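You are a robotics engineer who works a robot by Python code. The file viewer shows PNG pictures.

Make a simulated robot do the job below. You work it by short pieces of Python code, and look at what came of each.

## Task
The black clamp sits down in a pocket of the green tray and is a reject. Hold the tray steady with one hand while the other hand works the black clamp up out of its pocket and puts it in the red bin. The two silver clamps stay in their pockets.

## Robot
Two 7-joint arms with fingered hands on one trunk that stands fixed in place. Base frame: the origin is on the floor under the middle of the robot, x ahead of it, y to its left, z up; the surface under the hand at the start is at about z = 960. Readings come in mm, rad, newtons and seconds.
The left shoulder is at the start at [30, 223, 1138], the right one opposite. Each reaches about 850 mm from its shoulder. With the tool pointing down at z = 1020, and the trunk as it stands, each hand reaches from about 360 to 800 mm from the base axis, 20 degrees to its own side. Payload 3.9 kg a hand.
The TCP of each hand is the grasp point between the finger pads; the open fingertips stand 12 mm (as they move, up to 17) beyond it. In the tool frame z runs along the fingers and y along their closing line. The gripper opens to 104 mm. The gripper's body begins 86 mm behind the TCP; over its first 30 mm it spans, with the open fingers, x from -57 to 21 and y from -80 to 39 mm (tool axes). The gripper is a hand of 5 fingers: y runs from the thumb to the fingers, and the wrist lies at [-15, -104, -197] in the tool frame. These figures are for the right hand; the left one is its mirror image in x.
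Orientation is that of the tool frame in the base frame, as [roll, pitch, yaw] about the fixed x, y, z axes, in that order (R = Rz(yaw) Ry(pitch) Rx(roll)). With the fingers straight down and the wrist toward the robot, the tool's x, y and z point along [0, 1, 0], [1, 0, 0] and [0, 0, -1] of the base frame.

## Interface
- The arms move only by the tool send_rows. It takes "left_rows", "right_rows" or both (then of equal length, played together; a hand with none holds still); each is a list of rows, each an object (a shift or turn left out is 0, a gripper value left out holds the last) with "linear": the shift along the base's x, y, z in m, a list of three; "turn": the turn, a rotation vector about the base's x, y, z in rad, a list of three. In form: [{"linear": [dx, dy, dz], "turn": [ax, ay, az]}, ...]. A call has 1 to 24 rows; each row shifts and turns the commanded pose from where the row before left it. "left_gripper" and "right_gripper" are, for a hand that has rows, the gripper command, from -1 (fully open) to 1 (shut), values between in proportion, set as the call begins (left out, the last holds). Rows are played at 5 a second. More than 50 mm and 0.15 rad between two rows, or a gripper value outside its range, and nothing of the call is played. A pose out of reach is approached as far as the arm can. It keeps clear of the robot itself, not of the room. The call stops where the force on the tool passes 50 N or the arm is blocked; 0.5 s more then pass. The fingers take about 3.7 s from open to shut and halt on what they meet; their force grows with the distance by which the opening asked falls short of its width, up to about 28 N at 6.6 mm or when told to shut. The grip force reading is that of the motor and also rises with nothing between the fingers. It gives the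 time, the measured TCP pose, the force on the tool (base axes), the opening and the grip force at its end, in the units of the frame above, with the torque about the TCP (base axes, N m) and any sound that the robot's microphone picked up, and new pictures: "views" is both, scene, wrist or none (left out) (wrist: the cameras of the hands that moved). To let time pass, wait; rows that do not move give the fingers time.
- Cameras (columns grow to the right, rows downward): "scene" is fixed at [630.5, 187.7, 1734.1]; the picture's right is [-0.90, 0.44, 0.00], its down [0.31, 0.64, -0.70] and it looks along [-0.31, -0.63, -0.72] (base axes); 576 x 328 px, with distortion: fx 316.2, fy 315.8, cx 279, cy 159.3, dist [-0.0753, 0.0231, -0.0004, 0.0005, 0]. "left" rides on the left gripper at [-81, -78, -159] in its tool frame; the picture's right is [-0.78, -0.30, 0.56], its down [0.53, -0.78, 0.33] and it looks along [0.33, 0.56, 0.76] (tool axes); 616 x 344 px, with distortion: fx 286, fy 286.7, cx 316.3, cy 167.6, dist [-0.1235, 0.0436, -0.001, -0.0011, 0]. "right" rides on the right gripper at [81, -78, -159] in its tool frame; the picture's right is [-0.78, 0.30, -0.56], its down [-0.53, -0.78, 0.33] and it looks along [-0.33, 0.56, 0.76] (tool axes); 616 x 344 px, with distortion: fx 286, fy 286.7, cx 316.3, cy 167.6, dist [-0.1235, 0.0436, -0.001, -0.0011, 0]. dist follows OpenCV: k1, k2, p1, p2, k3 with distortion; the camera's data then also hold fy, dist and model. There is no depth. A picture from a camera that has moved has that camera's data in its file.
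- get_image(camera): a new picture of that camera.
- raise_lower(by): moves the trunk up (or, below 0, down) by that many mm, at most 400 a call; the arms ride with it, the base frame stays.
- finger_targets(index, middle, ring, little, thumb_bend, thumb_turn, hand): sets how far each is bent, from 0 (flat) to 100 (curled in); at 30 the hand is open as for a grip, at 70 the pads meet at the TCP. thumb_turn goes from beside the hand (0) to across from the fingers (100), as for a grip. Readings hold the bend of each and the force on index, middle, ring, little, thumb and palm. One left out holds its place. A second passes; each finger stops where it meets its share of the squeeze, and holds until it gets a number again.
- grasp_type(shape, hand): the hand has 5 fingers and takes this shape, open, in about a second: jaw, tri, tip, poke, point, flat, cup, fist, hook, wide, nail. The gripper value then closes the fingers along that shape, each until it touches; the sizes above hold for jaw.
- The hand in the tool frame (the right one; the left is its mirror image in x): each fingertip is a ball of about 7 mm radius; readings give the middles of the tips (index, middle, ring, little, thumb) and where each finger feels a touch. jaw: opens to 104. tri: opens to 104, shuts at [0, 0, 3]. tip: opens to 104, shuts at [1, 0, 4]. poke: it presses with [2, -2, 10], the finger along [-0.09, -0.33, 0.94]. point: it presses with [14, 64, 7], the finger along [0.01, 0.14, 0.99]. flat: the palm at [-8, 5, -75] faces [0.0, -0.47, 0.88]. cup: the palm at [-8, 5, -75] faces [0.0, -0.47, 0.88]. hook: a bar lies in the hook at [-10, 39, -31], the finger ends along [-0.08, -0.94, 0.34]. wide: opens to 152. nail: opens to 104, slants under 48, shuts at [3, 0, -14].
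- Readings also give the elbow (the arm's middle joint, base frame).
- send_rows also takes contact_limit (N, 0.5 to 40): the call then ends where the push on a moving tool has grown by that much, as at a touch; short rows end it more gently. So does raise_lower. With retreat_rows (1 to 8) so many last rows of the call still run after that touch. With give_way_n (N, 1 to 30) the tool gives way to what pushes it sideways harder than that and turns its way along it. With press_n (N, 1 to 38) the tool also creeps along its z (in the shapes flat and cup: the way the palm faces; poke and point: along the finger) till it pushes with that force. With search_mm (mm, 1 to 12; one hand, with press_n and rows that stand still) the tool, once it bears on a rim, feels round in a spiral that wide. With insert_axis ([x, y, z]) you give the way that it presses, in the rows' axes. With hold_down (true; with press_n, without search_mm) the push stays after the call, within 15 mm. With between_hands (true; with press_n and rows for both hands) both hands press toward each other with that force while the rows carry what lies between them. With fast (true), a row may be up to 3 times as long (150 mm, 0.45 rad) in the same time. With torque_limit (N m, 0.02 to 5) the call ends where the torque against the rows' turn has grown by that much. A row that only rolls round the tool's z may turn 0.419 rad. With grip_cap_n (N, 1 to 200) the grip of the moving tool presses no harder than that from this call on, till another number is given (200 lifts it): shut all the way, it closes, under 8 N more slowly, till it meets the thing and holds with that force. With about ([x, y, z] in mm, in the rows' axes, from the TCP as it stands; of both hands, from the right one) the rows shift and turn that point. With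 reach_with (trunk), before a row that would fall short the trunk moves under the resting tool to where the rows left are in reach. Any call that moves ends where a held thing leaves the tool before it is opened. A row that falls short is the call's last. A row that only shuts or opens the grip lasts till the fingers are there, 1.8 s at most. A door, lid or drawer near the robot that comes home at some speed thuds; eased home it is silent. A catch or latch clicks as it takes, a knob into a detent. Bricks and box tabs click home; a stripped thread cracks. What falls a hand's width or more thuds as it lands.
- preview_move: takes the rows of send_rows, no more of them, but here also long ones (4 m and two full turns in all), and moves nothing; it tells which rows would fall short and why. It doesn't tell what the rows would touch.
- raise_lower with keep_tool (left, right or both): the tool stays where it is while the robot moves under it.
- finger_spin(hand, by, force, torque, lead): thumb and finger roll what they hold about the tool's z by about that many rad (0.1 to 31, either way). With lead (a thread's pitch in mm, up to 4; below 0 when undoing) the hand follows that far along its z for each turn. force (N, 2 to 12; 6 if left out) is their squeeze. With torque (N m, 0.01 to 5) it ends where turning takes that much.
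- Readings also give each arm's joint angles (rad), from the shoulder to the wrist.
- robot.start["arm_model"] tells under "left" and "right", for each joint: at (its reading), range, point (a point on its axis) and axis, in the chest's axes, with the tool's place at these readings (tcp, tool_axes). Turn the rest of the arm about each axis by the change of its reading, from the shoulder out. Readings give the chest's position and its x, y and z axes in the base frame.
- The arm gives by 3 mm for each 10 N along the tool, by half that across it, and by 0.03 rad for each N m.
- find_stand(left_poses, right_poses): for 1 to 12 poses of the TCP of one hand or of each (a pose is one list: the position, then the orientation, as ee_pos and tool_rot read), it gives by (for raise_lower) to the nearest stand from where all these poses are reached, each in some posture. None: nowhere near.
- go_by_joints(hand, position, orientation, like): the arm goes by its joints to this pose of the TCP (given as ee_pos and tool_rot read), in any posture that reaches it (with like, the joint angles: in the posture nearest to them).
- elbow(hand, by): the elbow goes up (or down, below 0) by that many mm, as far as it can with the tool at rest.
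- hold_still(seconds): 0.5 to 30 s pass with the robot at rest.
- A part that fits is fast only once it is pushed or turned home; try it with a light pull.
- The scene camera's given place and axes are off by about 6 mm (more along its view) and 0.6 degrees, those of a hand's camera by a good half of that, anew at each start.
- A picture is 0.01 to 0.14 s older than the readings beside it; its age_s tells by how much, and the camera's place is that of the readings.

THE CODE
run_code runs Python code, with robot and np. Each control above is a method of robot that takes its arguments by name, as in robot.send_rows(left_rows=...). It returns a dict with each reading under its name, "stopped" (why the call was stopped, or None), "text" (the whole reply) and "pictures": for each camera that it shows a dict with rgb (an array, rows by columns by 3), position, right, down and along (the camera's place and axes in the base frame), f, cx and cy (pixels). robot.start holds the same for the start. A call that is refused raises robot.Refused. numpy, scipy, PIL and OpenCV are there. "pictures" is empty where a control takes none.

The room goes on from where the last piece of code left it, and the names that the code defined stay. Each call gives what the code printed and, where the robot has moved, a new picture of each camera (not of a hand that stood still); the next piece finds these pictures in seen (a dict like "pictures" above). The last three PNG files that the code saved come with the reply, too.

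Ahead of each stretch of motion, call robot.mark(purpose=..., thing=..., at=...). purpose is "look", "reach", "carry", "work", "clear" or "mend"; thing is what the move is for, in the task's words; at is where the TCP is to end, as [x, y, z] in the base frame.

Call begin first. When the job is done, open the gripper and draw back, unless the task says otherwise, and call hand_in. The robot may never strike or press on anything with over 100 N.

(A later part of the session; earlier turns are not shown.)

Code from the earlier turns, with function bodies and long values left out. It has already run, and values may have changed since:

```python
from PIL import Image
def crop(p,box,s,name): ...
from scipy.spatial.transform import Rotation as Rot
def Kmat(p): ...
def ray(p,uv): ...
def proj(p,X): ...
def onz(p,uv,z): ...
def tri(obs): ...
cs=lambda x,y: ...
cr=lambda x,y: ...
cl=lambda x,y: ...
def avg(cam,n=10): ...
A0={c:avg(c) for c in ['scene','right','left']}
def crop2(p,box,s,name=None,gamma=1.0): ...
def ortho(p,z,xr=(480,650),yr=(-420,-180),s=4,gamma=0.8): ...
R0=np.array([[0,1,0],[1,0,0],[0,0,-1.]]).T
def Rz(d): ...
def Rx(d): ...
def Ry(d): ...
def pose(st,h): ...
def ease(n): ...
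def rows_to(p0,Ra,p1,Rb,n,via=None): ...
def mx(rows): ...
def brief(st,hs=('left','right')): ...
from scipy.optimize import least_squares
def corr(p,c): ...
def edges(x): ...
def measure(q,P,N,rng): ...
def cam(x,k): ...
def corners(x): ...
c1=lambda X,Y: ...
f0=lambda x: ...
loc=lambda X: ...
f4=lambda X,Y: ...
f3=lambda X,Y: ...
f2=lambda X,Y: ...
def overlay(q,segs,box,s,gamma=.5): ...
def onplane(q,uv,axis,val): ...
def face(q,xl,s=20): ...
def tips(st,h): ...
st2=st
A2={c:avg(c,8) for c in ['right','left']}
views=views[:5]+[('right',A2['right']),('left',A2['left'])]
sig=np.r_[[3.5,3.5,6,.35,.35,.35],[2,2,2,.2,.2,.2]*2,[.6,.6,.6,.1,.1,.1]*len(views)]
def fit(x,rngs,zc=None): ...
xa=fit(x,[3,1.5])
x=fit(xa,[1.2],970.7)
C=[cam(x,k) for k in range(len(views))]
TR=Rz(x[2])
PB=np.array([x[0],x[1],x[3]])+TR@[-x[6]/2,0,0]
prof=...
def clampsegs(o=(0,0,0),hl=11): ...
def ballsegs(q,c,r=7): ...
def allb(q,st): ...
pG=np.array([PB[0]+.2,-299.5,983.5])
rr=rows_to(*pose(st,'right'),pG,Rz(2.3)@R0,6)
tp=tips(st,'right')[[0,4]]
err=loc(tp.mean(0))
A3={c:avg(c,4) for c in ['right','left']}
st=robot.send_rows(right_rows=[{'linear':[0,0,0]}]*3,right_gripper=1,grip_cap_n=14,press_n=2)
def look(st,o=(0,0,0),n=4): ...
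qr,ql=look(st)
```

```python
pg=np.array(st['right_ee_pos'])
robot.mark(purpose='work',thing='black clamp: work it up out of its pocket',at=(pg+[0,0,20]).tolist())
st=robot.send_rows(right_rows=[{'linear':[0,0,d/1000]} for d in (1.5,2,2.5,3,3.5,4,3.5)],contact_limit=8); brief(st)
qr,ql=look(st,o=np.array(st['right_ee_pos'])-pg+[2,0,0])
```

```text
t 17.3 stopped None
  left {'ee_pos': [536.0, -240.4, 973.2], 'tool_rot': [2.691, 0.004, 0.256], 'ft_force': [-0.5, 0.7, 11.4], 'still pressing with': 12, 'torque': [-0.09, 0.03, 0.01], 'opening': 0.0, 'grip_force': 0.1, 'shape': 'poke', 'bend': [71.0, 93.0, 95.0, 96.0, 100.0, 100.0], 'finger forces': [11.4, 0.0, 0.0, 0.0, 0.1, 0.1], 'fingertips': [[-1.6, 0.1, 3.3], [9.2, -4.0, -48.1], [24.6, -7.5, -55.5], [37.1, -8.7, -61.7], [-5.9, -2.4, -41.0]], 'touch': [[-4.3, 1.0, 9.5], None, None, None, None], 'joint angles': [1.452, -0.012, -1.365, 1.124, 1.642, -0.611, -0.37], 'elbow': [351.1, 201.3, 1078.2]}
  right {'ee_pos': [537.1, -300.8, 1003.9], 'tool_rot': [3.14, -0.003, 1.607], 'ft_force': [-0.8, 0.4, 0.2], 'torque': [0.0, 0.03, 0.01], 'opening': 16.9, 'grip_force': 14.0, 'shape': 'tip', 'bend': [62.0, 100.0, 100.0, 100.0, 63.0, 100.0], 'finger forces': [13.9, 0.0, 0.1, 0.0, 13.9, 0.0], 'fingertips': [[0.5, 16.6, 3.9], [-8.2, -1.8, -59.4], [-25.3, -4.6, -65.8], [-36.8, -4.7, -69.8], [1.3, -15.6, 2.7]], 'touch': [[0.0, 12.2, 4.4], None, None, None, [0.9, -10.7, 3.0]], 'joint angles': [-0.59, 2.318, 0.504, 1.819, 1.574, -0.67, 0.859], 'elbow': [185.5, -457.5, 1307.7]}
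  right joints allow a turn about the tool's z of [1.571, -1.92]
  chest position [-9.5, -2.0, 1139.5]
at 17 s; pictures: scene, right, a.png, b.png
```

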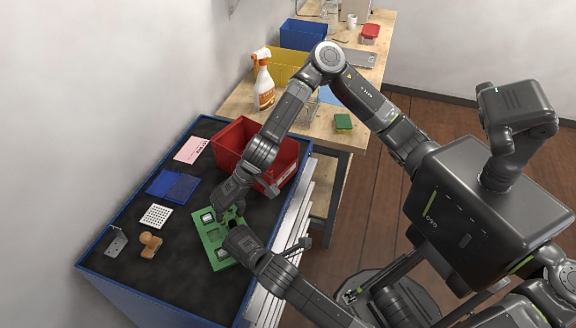

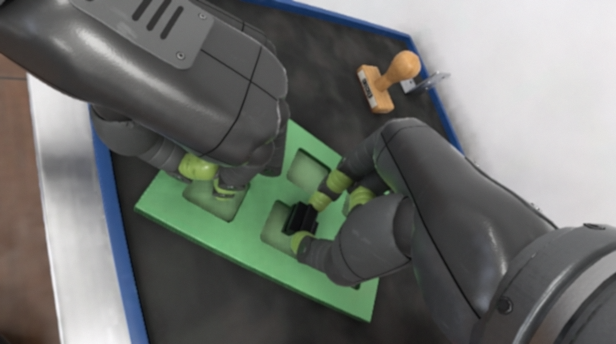

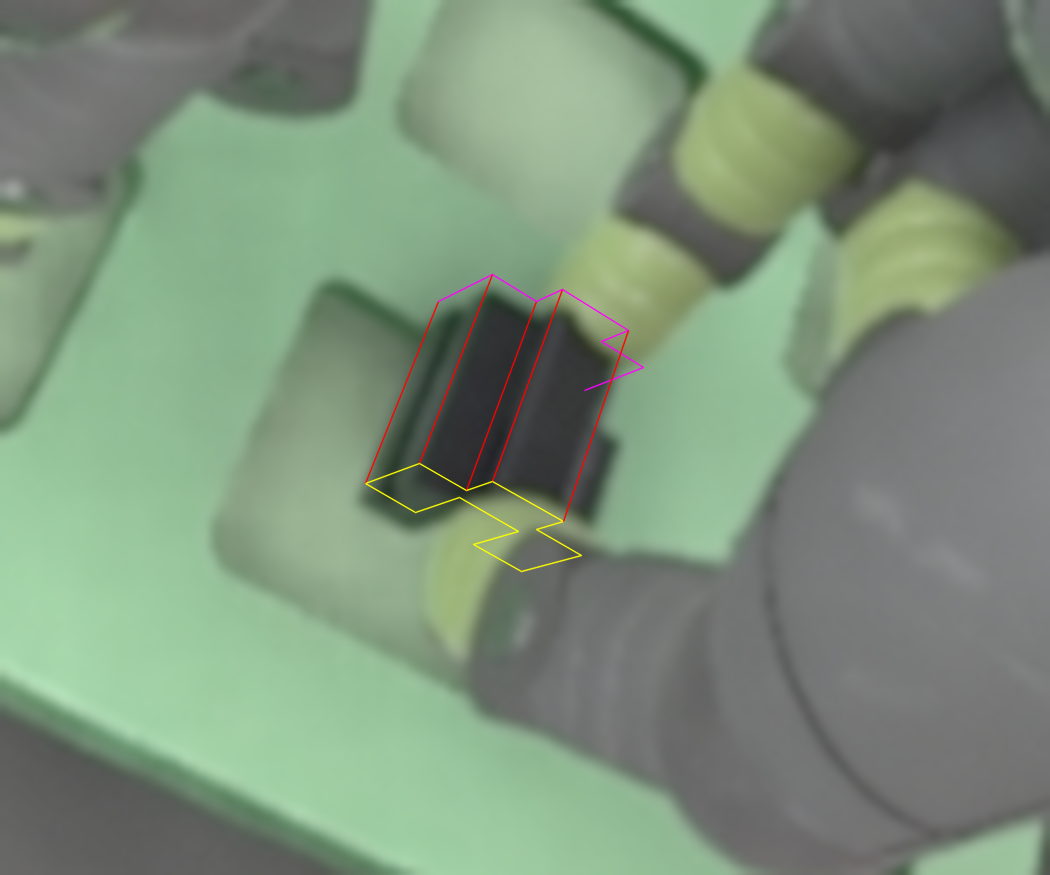

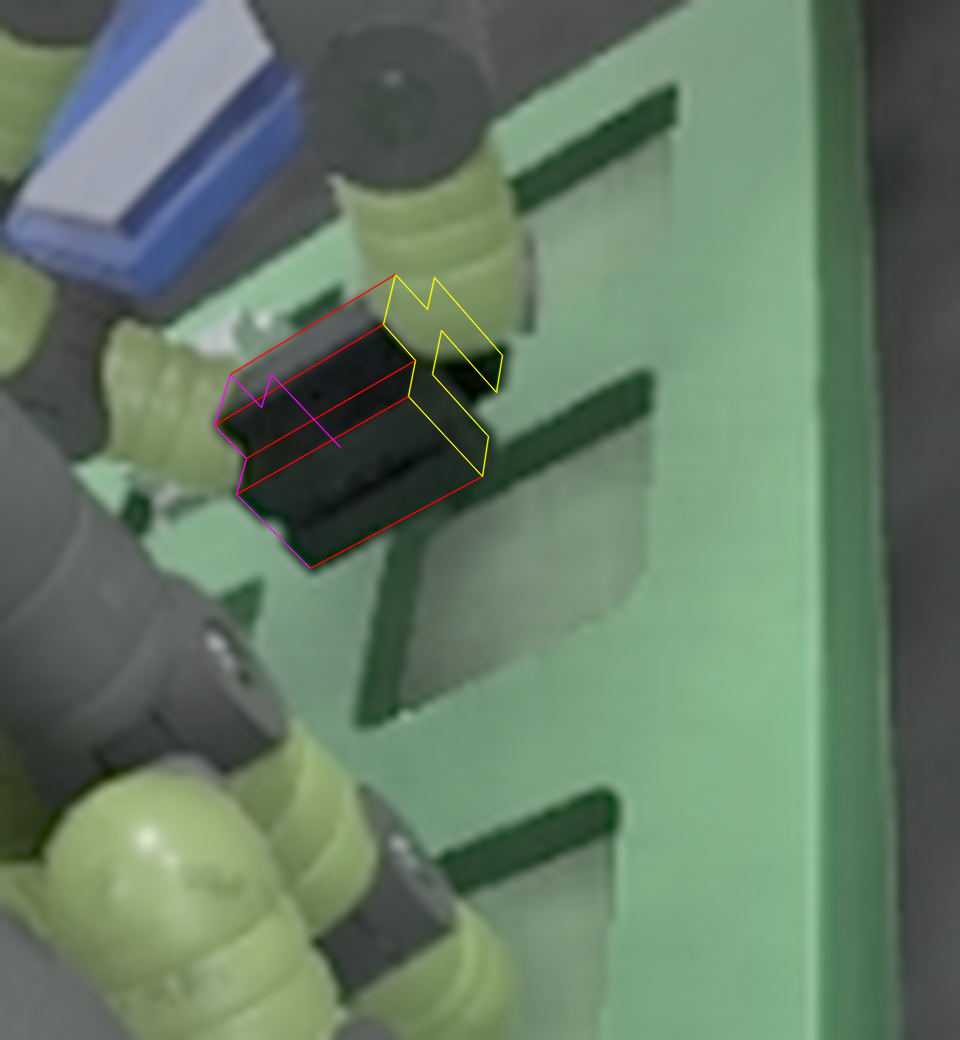

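```python
B={}
for nm,o in {'nl':[(0,cs(612,395)),(1,cr(355,612))],'fl':[(0,cs(244,207)),(1,cr(978,657))],'nr':[(0,cs(777,228)),(1,cr(350,1128))],'lipL':[(0,cs(614,462)),(1,cr(300,712))],'lipR':[(0,cs(770,312)),(1,cr(283,1112))]}.items():
    B[nm],e=tri([(C[k],uv) for k,uv in o]); print(nm,B[nm],e)
B['fr']=onz(C[0],cs(431,63),1086); print(B['fr'], 'foot nl',onz(C[0],cs(606,558),960),'floor fr',onz(C[0],cs(450,225),963), 'floor fl',onz(C[1],cr(826,742),963))
bc=(B['nl']+B['fl']+B['nr']+B['fr'])/4; ax=(B['fl']+B['fr']-B['nl']-B['nr']); ax[2]=0; ax/=np.linalg.norm(ax); byaw=np.degrees(np.arctan2(ax[1],ax[0])); lat=np.cross([0,0,1],ax)
print(bc,byaw)
RB=Rz(byaw)@R0
pB=bc+lat*12+ax*0; pB[2]=994
p0,Ra=pose(st,'right')
from scipy.interpolate import BSpline
def spline_rows(ctrl,Ra,Rb,n,t0=0.,t1=1.):
    ctrl=np.array(ctrl,float);k=min(3,len(ctrl)-1)
    kn=np.r_[[0]*k,np.linspace(0,1,len(ctrl)-k+1),[1]*k]
    Q=BSpline(kn,ctrl,k)(np.linspace(0,1,500)); s=np.r_[0,np.cumsum(np.linalg.norm(np.diff(Q,axis=0),axis=1))]; s/=s[-1]
    u=ease(n); P=np.stack([np.interp(u,s,Q[:,i]) for i in range(3)],1)
    t=np.clip((np.linspace(0,1,n+1)-t0)/(t1-t0),0,1); v=t*t*(3-2*t); w=Rot.from_matrix(Rb@Ra.T).as_rotvec()
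    Rs=[Rot.from_rotvec(w*a).as_matrix()@Ra for a in v]
    return [{'linear':((P[i+1]-P[i])/1000).tolist(),'turn':(w*(v[i+1]-v[i])).tolist()} for i in range(n)],P,Rs
ctrl=[p0,[p0[0],p0[1]-8,1070],[p0[0]-15,p0[1]-45,1160],[pB[0]+3,pB[1]+3,1165],[pB[0],pB[1],1090],pB]
rr,PP,Rs=spline_rows(ctrl,Ra,RB,24,.16,.72); print(mx(rr))
# clearance of hand points from the bin's walls
walls=[]
for a,b,top in [('nl','fl',1088),('fl','fr',1088),('fr','nr',1088),('nr','nl',1045)]:
    for t in np.linspace(0,1,60):
        for z in np.linspace(960,top,30): walls.append([*(B[a]*(1-t)+B[b]*t)[:2],z])
from scipy.spatial import cKDTree
T=cKDTree(walls)
hp={'clamp':[[0,0,20]],'body':[[a,b,c] for a in(-58,24) for b,c in((41,-30),(41,-86),(-55,-40),(-80,-100))],'cam':[[81,-78,-159]],'wrist':[[-15,-104,-197]]}
for P_,R_ in zip(PP,Rs): print(P_,{k:int(T.query(np.array(v)@R_.T+P_)[0].min()) for k,v in hp.items()})
print(robot.preview_move(right_rows=rr)['text'])
```

```text
nl [ 395.1 -347.9 1090.2] [2.0, 2.0]
fl [ 507.  -550.5 1084.5] [0.4, 0.4]
nr [ 268.3 -420.8 1081.8] [0.5, 0.5]
lipL [ 384.9 -355.2 1026.3] [4.8, 4.8]
lipR [ 271.2 -411.5 1030.1] [2.8, 2.8]
[ 378.6 -617.8 1086. ] foot nl [ 396. -354.  960.] floor fr [ 377.1 -618.7  963. ] floor fl [ 501.5 -551.2  963. ]
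[ 387.3 -484.3 1085.7] -60.91472412485349
(np.float64(0.028073128110085926), np.float64(0.12246117446390384))
[ 537.1 -300.8 1003.9] {'clamp': 147, 'body': 51, 'cam': 157, 'wrist': 122}
[ 537.1 -301.1 1006.2] {'clamp': 147, 'body': 52, 'cam': 158, 'wrist': 124}
[ 537.1 -301.9 1012.7] {'clamp': 146, 'body': 54, 'cam': 161, 'wrist': 130}
[ 536.9 -303.5 1023.1] {'clamp': 145, 'body': 59, 'cam': 165, 'wrist': 139}
[ 536.4 -306.  1036.9] {'clamp': 143, 'body': 66, 'cam': 172, 'wrist': 152}
[ 535.2 -309.8 1053.5] {'clamp': 141, 'body': 65, 'cam': 181, 'wrist': 167}
[ 533.  -315.4 1072.5] {'clamp': 136, 'body': 64, 'cam': 195, 'wrist': 185}
[ 529.  -323.4 1092.8] {'clamp': 129, 'body': 67, 'cam': 210, 'wrist': 204}
[ 522.3 -334.7 1113.1] {'clamp': 117, 'body': 75, 'cam': 224, 'wrist': 223}
[ 512.  -349.8 1131.2] {'clamp': 104, 'body': 85, 'cam': 235, 'wrist': 241}
[ 497.8 -368.  1144.8] {'clamp': 88, 'body': 96, 'cam': 242, 'wrist': 254}
[ 480.8 -388.1 1153.5] {'clamp': 71, 'body': 98, 'cam': 243, 'wrist': 262}
[ 462.4 -408.9 1157.3] {'clamp': 57, 'body': 99, 'cam': 241, 'wrist': 267}
[ 443.5 -429.7 1156.2] {'clamp': 48, 'body': 104, 'cam': 235, 'wrist': 268}
[ 425.3 -449.2 1149.1] {'clamp': 46, 'body': 91, 'cam': 224, 'wrist': 263}
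[ 410.5 -464.9 1133.4] {'clamp': 49, 'body': 76, 'cam': 206, 'wrist': 251}
[ 402.9 -473.  1110.3] {'clamp': 53, 'body': 59, 'cam': 183, 'wrist': 230}
[ 399.8 -476.2 1086.6] {'clamp': 57, 'body': 41, 'cam': 159, 'wrist': 208}
[ 398.6 -477.6 1064.4] {'clamp': 59, 'body': 28, 'cam': 137, 'wrist': 187}
[ 398.1 -478.1 1044.5] {'clamp': 60, 'body': 27, 'cam': 117, 'wrist': 168}
[ 397.8 -478.3 1027.4] {'clamp': 60, 'body': 26, 'cam': 100, 'wrist': 153}
[ 397.8 -478.4 1013.4] {'clamp': 60, 'body': 26, 'cam': 86, 'wrist': 141}
[ 397.7 -478.4 1002.9] {'clamp': 60, 'body': 26, 'cam': 76, 'wrist': 132}
[ 397.7 -478.4  996.3] {'clamp': 60, 'body': 26, 'cam': 70, 'wrist': 126}
[ 397.7 -478.4  994. ] {'clamp': 60, 'body': 26, 'cam': 68, 'wrist': 124}
every row is in reach
right fingertips at the last pose, as now bent (base frame): [[406.0, -492.0, 990.0], [390.0, -481.0, 1053.0], [374.0, -486.0, 1060.0], [364.0, -492.0, 1064.0], [391.0, -464.0, 991.0]]
at 17 s; pictures: scene
```

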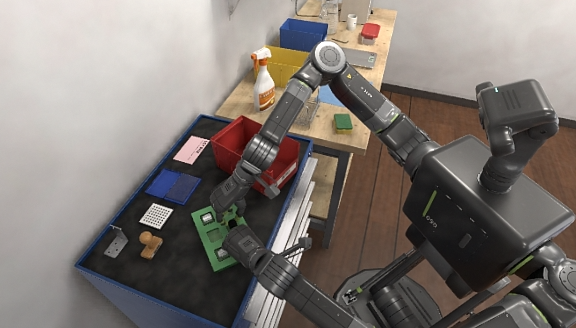

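```python
robot.mark(purpose='carry',thing='black clamp into the red bin',at=[float(pB[0]),float(pB[1]),983.])
st=robot.send_rows(right_rows=rr); brief(st)
if st['stopped'] is None and st['right_opening']>12 and st['right_ft_force'][2]<2:
    st=robot.send_rows(right_rows=[{'linear':[0,0,-d/1000]} for d in (3,3,2,2,1.5,1.5,1)],contact_limit=2.0); brief(st)
```

```text
t 22.6 stopped None
  left {'ee_pos': [537.2, -239.8, 972.3], 'tool_rot': [2.691, 0.003, 0.257], 'ft_force': [-0.5, 1.7, 12.2], 'still pressing with': 12, 'torque': [-0.08, 0.01, 0.04], 'opening': 0.0, 'grip_force': 0.0, 'shape': 'poke', 'bend': [68.0, 93.0, 95.0, 96.0, 100.0, 100.0], 'finger forces': [11.4, 0.1, 0.0, 0.1, 0.1, 0.1], 'fingertips': [[-1.9, 3.1, 4.6], [9.2, -4.0, -48.1], [24.6, -7.5, -55.5], [37.1, -8.7, -61.7], [-5.9, -2.4, -41.0]], 'touch': [[-3.2, 3.7, 9.6], None, None, None, None], 'joint angles': [1.449, -0.012, -1.363, 1.122, 1.642, -0.611, -0.375], 'elbow': [351.1, 201.3, 1078.2]}
  right {'ee_pos': [396.4, -478.4, 994.3], 'tool_rot': [-3.136, 0.003, 0.514], 'ft_force': [-0.7, 0.4, -0.9], 'torque': [-0.03, 0.0, -0.01], 'opening': 16.4, 'grip_force': 13.7, 'shape': 'tip', 'bend': [62.0, 100.0, 100.0, 100.0, 64.0, 100.0], 'finger forces': [13.1, 0.1, 0.0, 0.0, 13.1, 0.1], 'fingertips': [[0.5, 16.6, 3.9], [-8.2, -1.8, -59.4], [-25.3, -4.6, -65.8], [-36.8, -4.7, -69.8], [1.3, -15.6, 2.7]], 'touch': [[0.2, 11.6, 3.9], None, None, None, [1.5, -10.6, 2.4]], 'joint angles': [-0.075, 2.135, -0.03, 2.084, 1.304, -1.21, 1.782], 'elbow': [72.4, -499.3, 1307.5]}
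  right joints allow a turn about the tool's z of [2.094, -2.793]
  chest position [-11.0, -1.6, 1140.2]
t 24.7 stopped stopped in row 7 (right hand): the force on the tool changed by as much as was asked; the commanded pose now lies on the row's line, as far along as the tool got
  left {'ee_pos': [537.2, -239.8, 972.3], 'tool_rot': [2.691, 0.003, 0.257], 'ft_force': [0.3, 1.1, 11.0], 'still pressing with': 12, 'torque': [-0.08, 0.03, -0.01], 'opening': 0.0, 'grip_force': 0.2, 'shape': 'poke', 'bend': [68.0, 93.0, 95.0, 96.0, 100.0, 100.0], 'finger forces': [11.4, 0.0, 0.0, 0.0, 0.1, 0.0], 'fingertips': [[-1.9, 3.1, 4.6], [9.2, -4.0, -48.1], [24.6, -7.5, -55.5], [37.1, -8.7, -61.7], [-5.9, -2.4, -41.0]], 'touch': [[-2.7, 4.1, 9.7], None, None, None, None], 'joint angles': [1.449, -0.012, -1.363, 1.121, 1.642, -0.611, -0.375], 'elbow': [352.3, 201.8, 1080.5]}
  right {'ee_pos': [398.2, -478.7, 982.9], 'tool_rot': [-3.136, 0.003, 0.514], 'ft_force': [0.1, 0.6, 0.4], 'torque': [-0.01, 0.0, 0.0], 'opening': 16.4, 'grip_force': 13.9, 'shape': 'tip', 'bend': [62.0, 100.0, 100.0, 100.0, 64.0, 100.0], 'finger forces': [13.0, 0.1, 0.0, 0.1, 13.1, 0.0], 'fingertips': [[0.5, 16.6, 3.9], [-8.2, -1.8, -59.4], [-25.3, -4.6, -65.8], [-36.8, -4.7, -69.8], [1.3, -15.6, 2.7]], 'touch': [[-0.2, 11.6, 4.2], None, None, None, [0.7, -10.6, 3.0]], 'joint angles': [-0.106, 2.124, -0.026, 2.087, 1.272, -1.199, 1.808], 'elbow': [82.0, -504.0, 1302.7]}
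  right joints allow a turn about the tool's z of [2.094, -2.793]
  chest position [-11.0, -1.5, 1140.2]
  stopped in row 7 (right hand) the force on the tool changed by as much as was asked; the commanded pose now lies on the row's line, as far along as the tool got
at 25 s; pictures: scene, right
```

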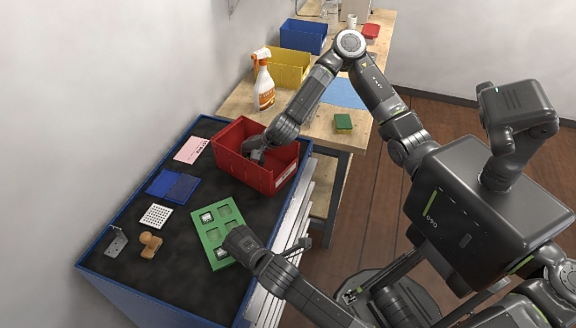

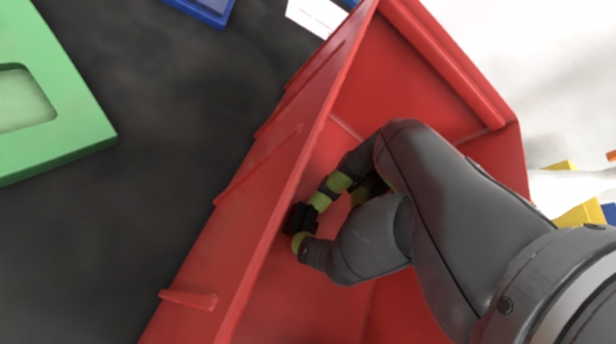

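```python
pr,Rr=pose(st,'right'); pl,Rl=pose(st,'left')
pre=pr+[0,0,200]; ple=pl+[-35,85,150]
print(robot.preview_move(left_rows=rows_to(pl,Rl,ple,Rl,12,via=pl+[0,4,80]),right_rows=rows_to(pr,Rr,pre,Rr,12))['text'])
robot.mark(purpose='clear',thing='black clamp in the red bin, and the green tray',at=pre.tolist())
st=robot.send_rows(right_rows=[{'linear':[0,0,0]}],right_gripper=1-2*42/104); brief(st,['right'])
if st['right_opening']>30 and max(st['right_finger forces'])<1:
    pl,Rl=pose(st,'left')
    st=robot.send_rows(left_rows=rows_to(pl,Rl,ple,Rl,12,via=pl+[0,4,80]),right_rows=rows_to(pr,Rr,pre,Rr,12),right_gripper=-1); brief(st)
```

```text
every row is in reach
left fingertips at the last pose, as now bent (base frame): [[501.0, -159.0, 1112.0], [505.0, -129.0, 1155.0], [519.0, -119.0, 1161.0], [529.0, -112.0, 1166.0], [491.0, -136.0, 1150.0]]
right fingertips at the last pose, as now bent (base frame): [[406.0, -492.0, 1178.0], [390.0, -481.0, 1241.0], [374.0, -486.0, 1248.0], [364.0, -492.0, 1252.0], [391.0, -464.0, 1179.0]]
t 26.4 stopped None
  right {'ee_pos': [398.4, -478.7, 982.6], 'tool_rot': [-3.136, 0.003, 0.514], 'ft_force': [-0.2, 0.4, -0.1], 'mean force': [-0.08, 0.0, 0.25], 'torque': [0.0, -0.02, 0.01], 'opening': 41.0, 'grip_force': 0.2, 'shape': 'tip', 'bend': [53.0, 93.0, 96.0, 98.0, 54.0, 100.0], 'finger forces': [0.0, 0.0, 0.0, 0.1, 0.0, 0.0], 'fingertips': [[-0.1, 27.9, 3.8], [-8.1, -3.5, -48.4], [-24.7, -6.7, -57.4], [-37.2, -8.8, -64.1], [0.0, -28.7, 3.3]], 'joint angles': [-0.108, 2.124, -0.026, 2.087, 1.272, -1.199, 1.81], 'elbow': [82.0, -504.0, 1302.7]}
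  right joints allow a turn about the tool's z of [2.094, -2.793]
  chest position [-10.9, -1.6, 1140.2]
t 29.3 stopped None
  left {'ee_pos': [503.1, -153.9, 1114.5], 'tool_rot': [2.703, 0.001, 0.258], 'ft_force': [0.6, -0.5, -0.5], 'torque': [0.0, 0.0, 0.03], 'opening': 0.0, 'grip_force': 0.1, 'shape': 'poke', 'bend': [71.0, 93.0, 95.0, 96.0, 100.0, 100.0], 'finger forces': [0.1, 0.0, 0.0, 0.0, 0.0, 0.0], 'fingertips': [[-1.4, 1.5, 3.2], [9.2, -4.0, -48.1], [24.6, -7.5, -55.5], [37.1, -8.7, -61.7], [-5.9, -2.4, -41.0]], 'joint angles': [1.67, 0.251, -1.257, 1.463, 1.688, -0.815, -0.127], 'elbow': [351.5, 285.4, 1155.5]}
  right {'ee_pos': [399.2, -479.3, 1181.0], 'tool_rot': [-3.136, 0.003, 0.514], 'ft_force': [0.7, 0.7, -0.1], 'torque': [0.0, 0.01, 0.01], 'opening': 95.0, 'grip_force': 0.1, 'shape': 'tip', 'bend': [31.0, 93.0, 95.0, 96.0, 35.0, 98.0], 'finger forces': [0.0, 0.1, 0.0, 0.0, 0.0, 0.0], 'fingertips': [[0.4, 57.4, 3.4], [-7.8, -2.5, -47.8], [-25.3, -7.0, -55.8], [-35.8, -8.0, -62.3], [0.3, -59.3, 0.5]], 'joint angles': [0.112, 2.306, 0.175, 1.792, 1.707, -1.452, 1.368], 'elbow': [39.4, -463.0, 1359.6]}
  left joints allow a turn about the tool's z of [1.396, -2.793]
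  right joints allow a turn about the tool's z of [1.222, -2.793]
  chest position [-8.7, -1.4, 1139.1]
at 30 s; pictures: scene, right, left
```

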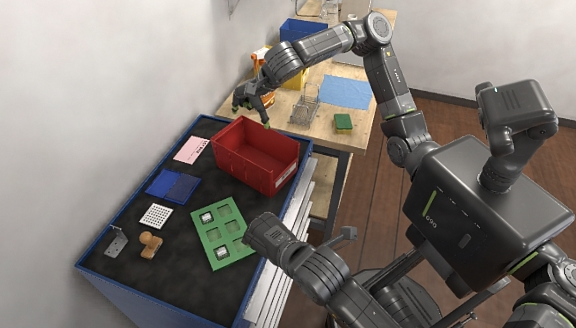

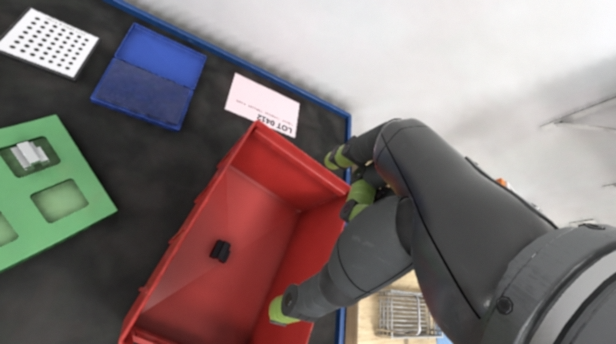

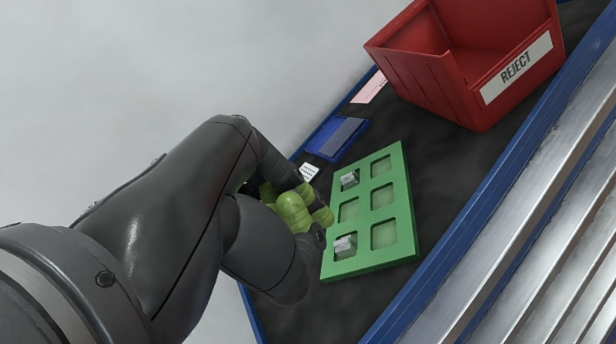

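```python
robot.mark(purpose='clear',thing='green tray: open the hand that held it',at=list(st['left_ee_pos']))
st=robot.grasp_type(shape='jaw',hand='left'); print(st['left_opening'],st['right_opening'],st['stopped'])
E=avg('scene',6)
Image.fromarray(np.hstack([crop2(A0['scene'],(95,105,315,285),4),crop2(E,(95,105,315,285),4)])).save('a.png')
```

```text
95.2 95.2 None
at 36 s; pictures: scene, left, a.png
```

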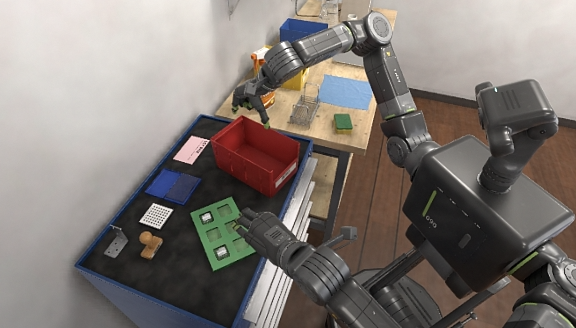

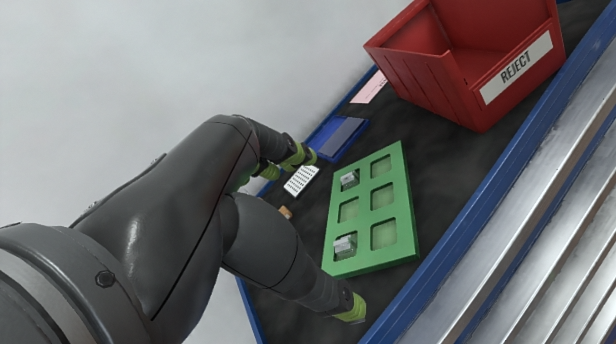

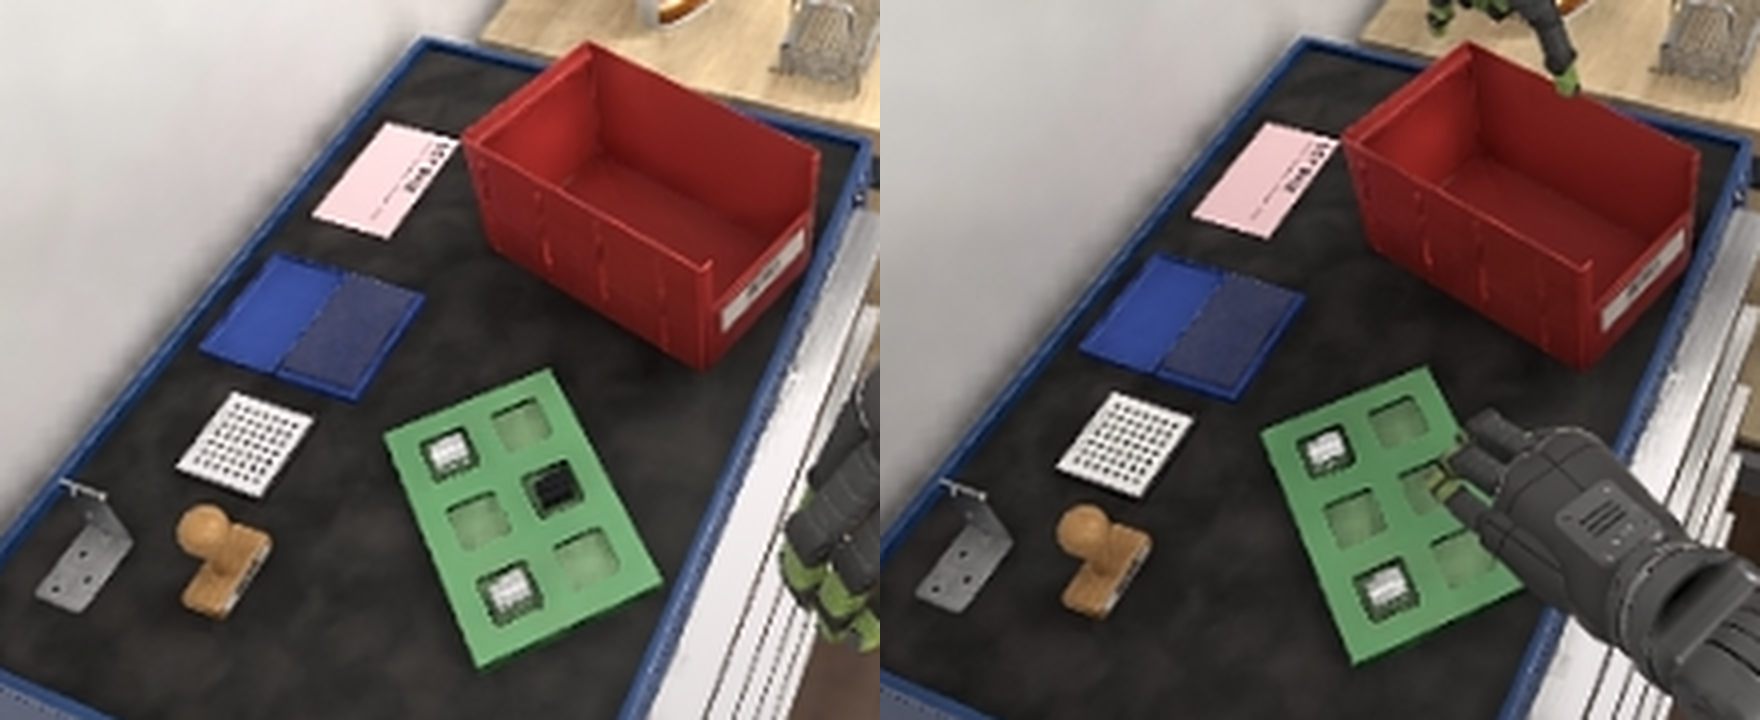

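Request:
hand_in()

```text
Handed in.
```

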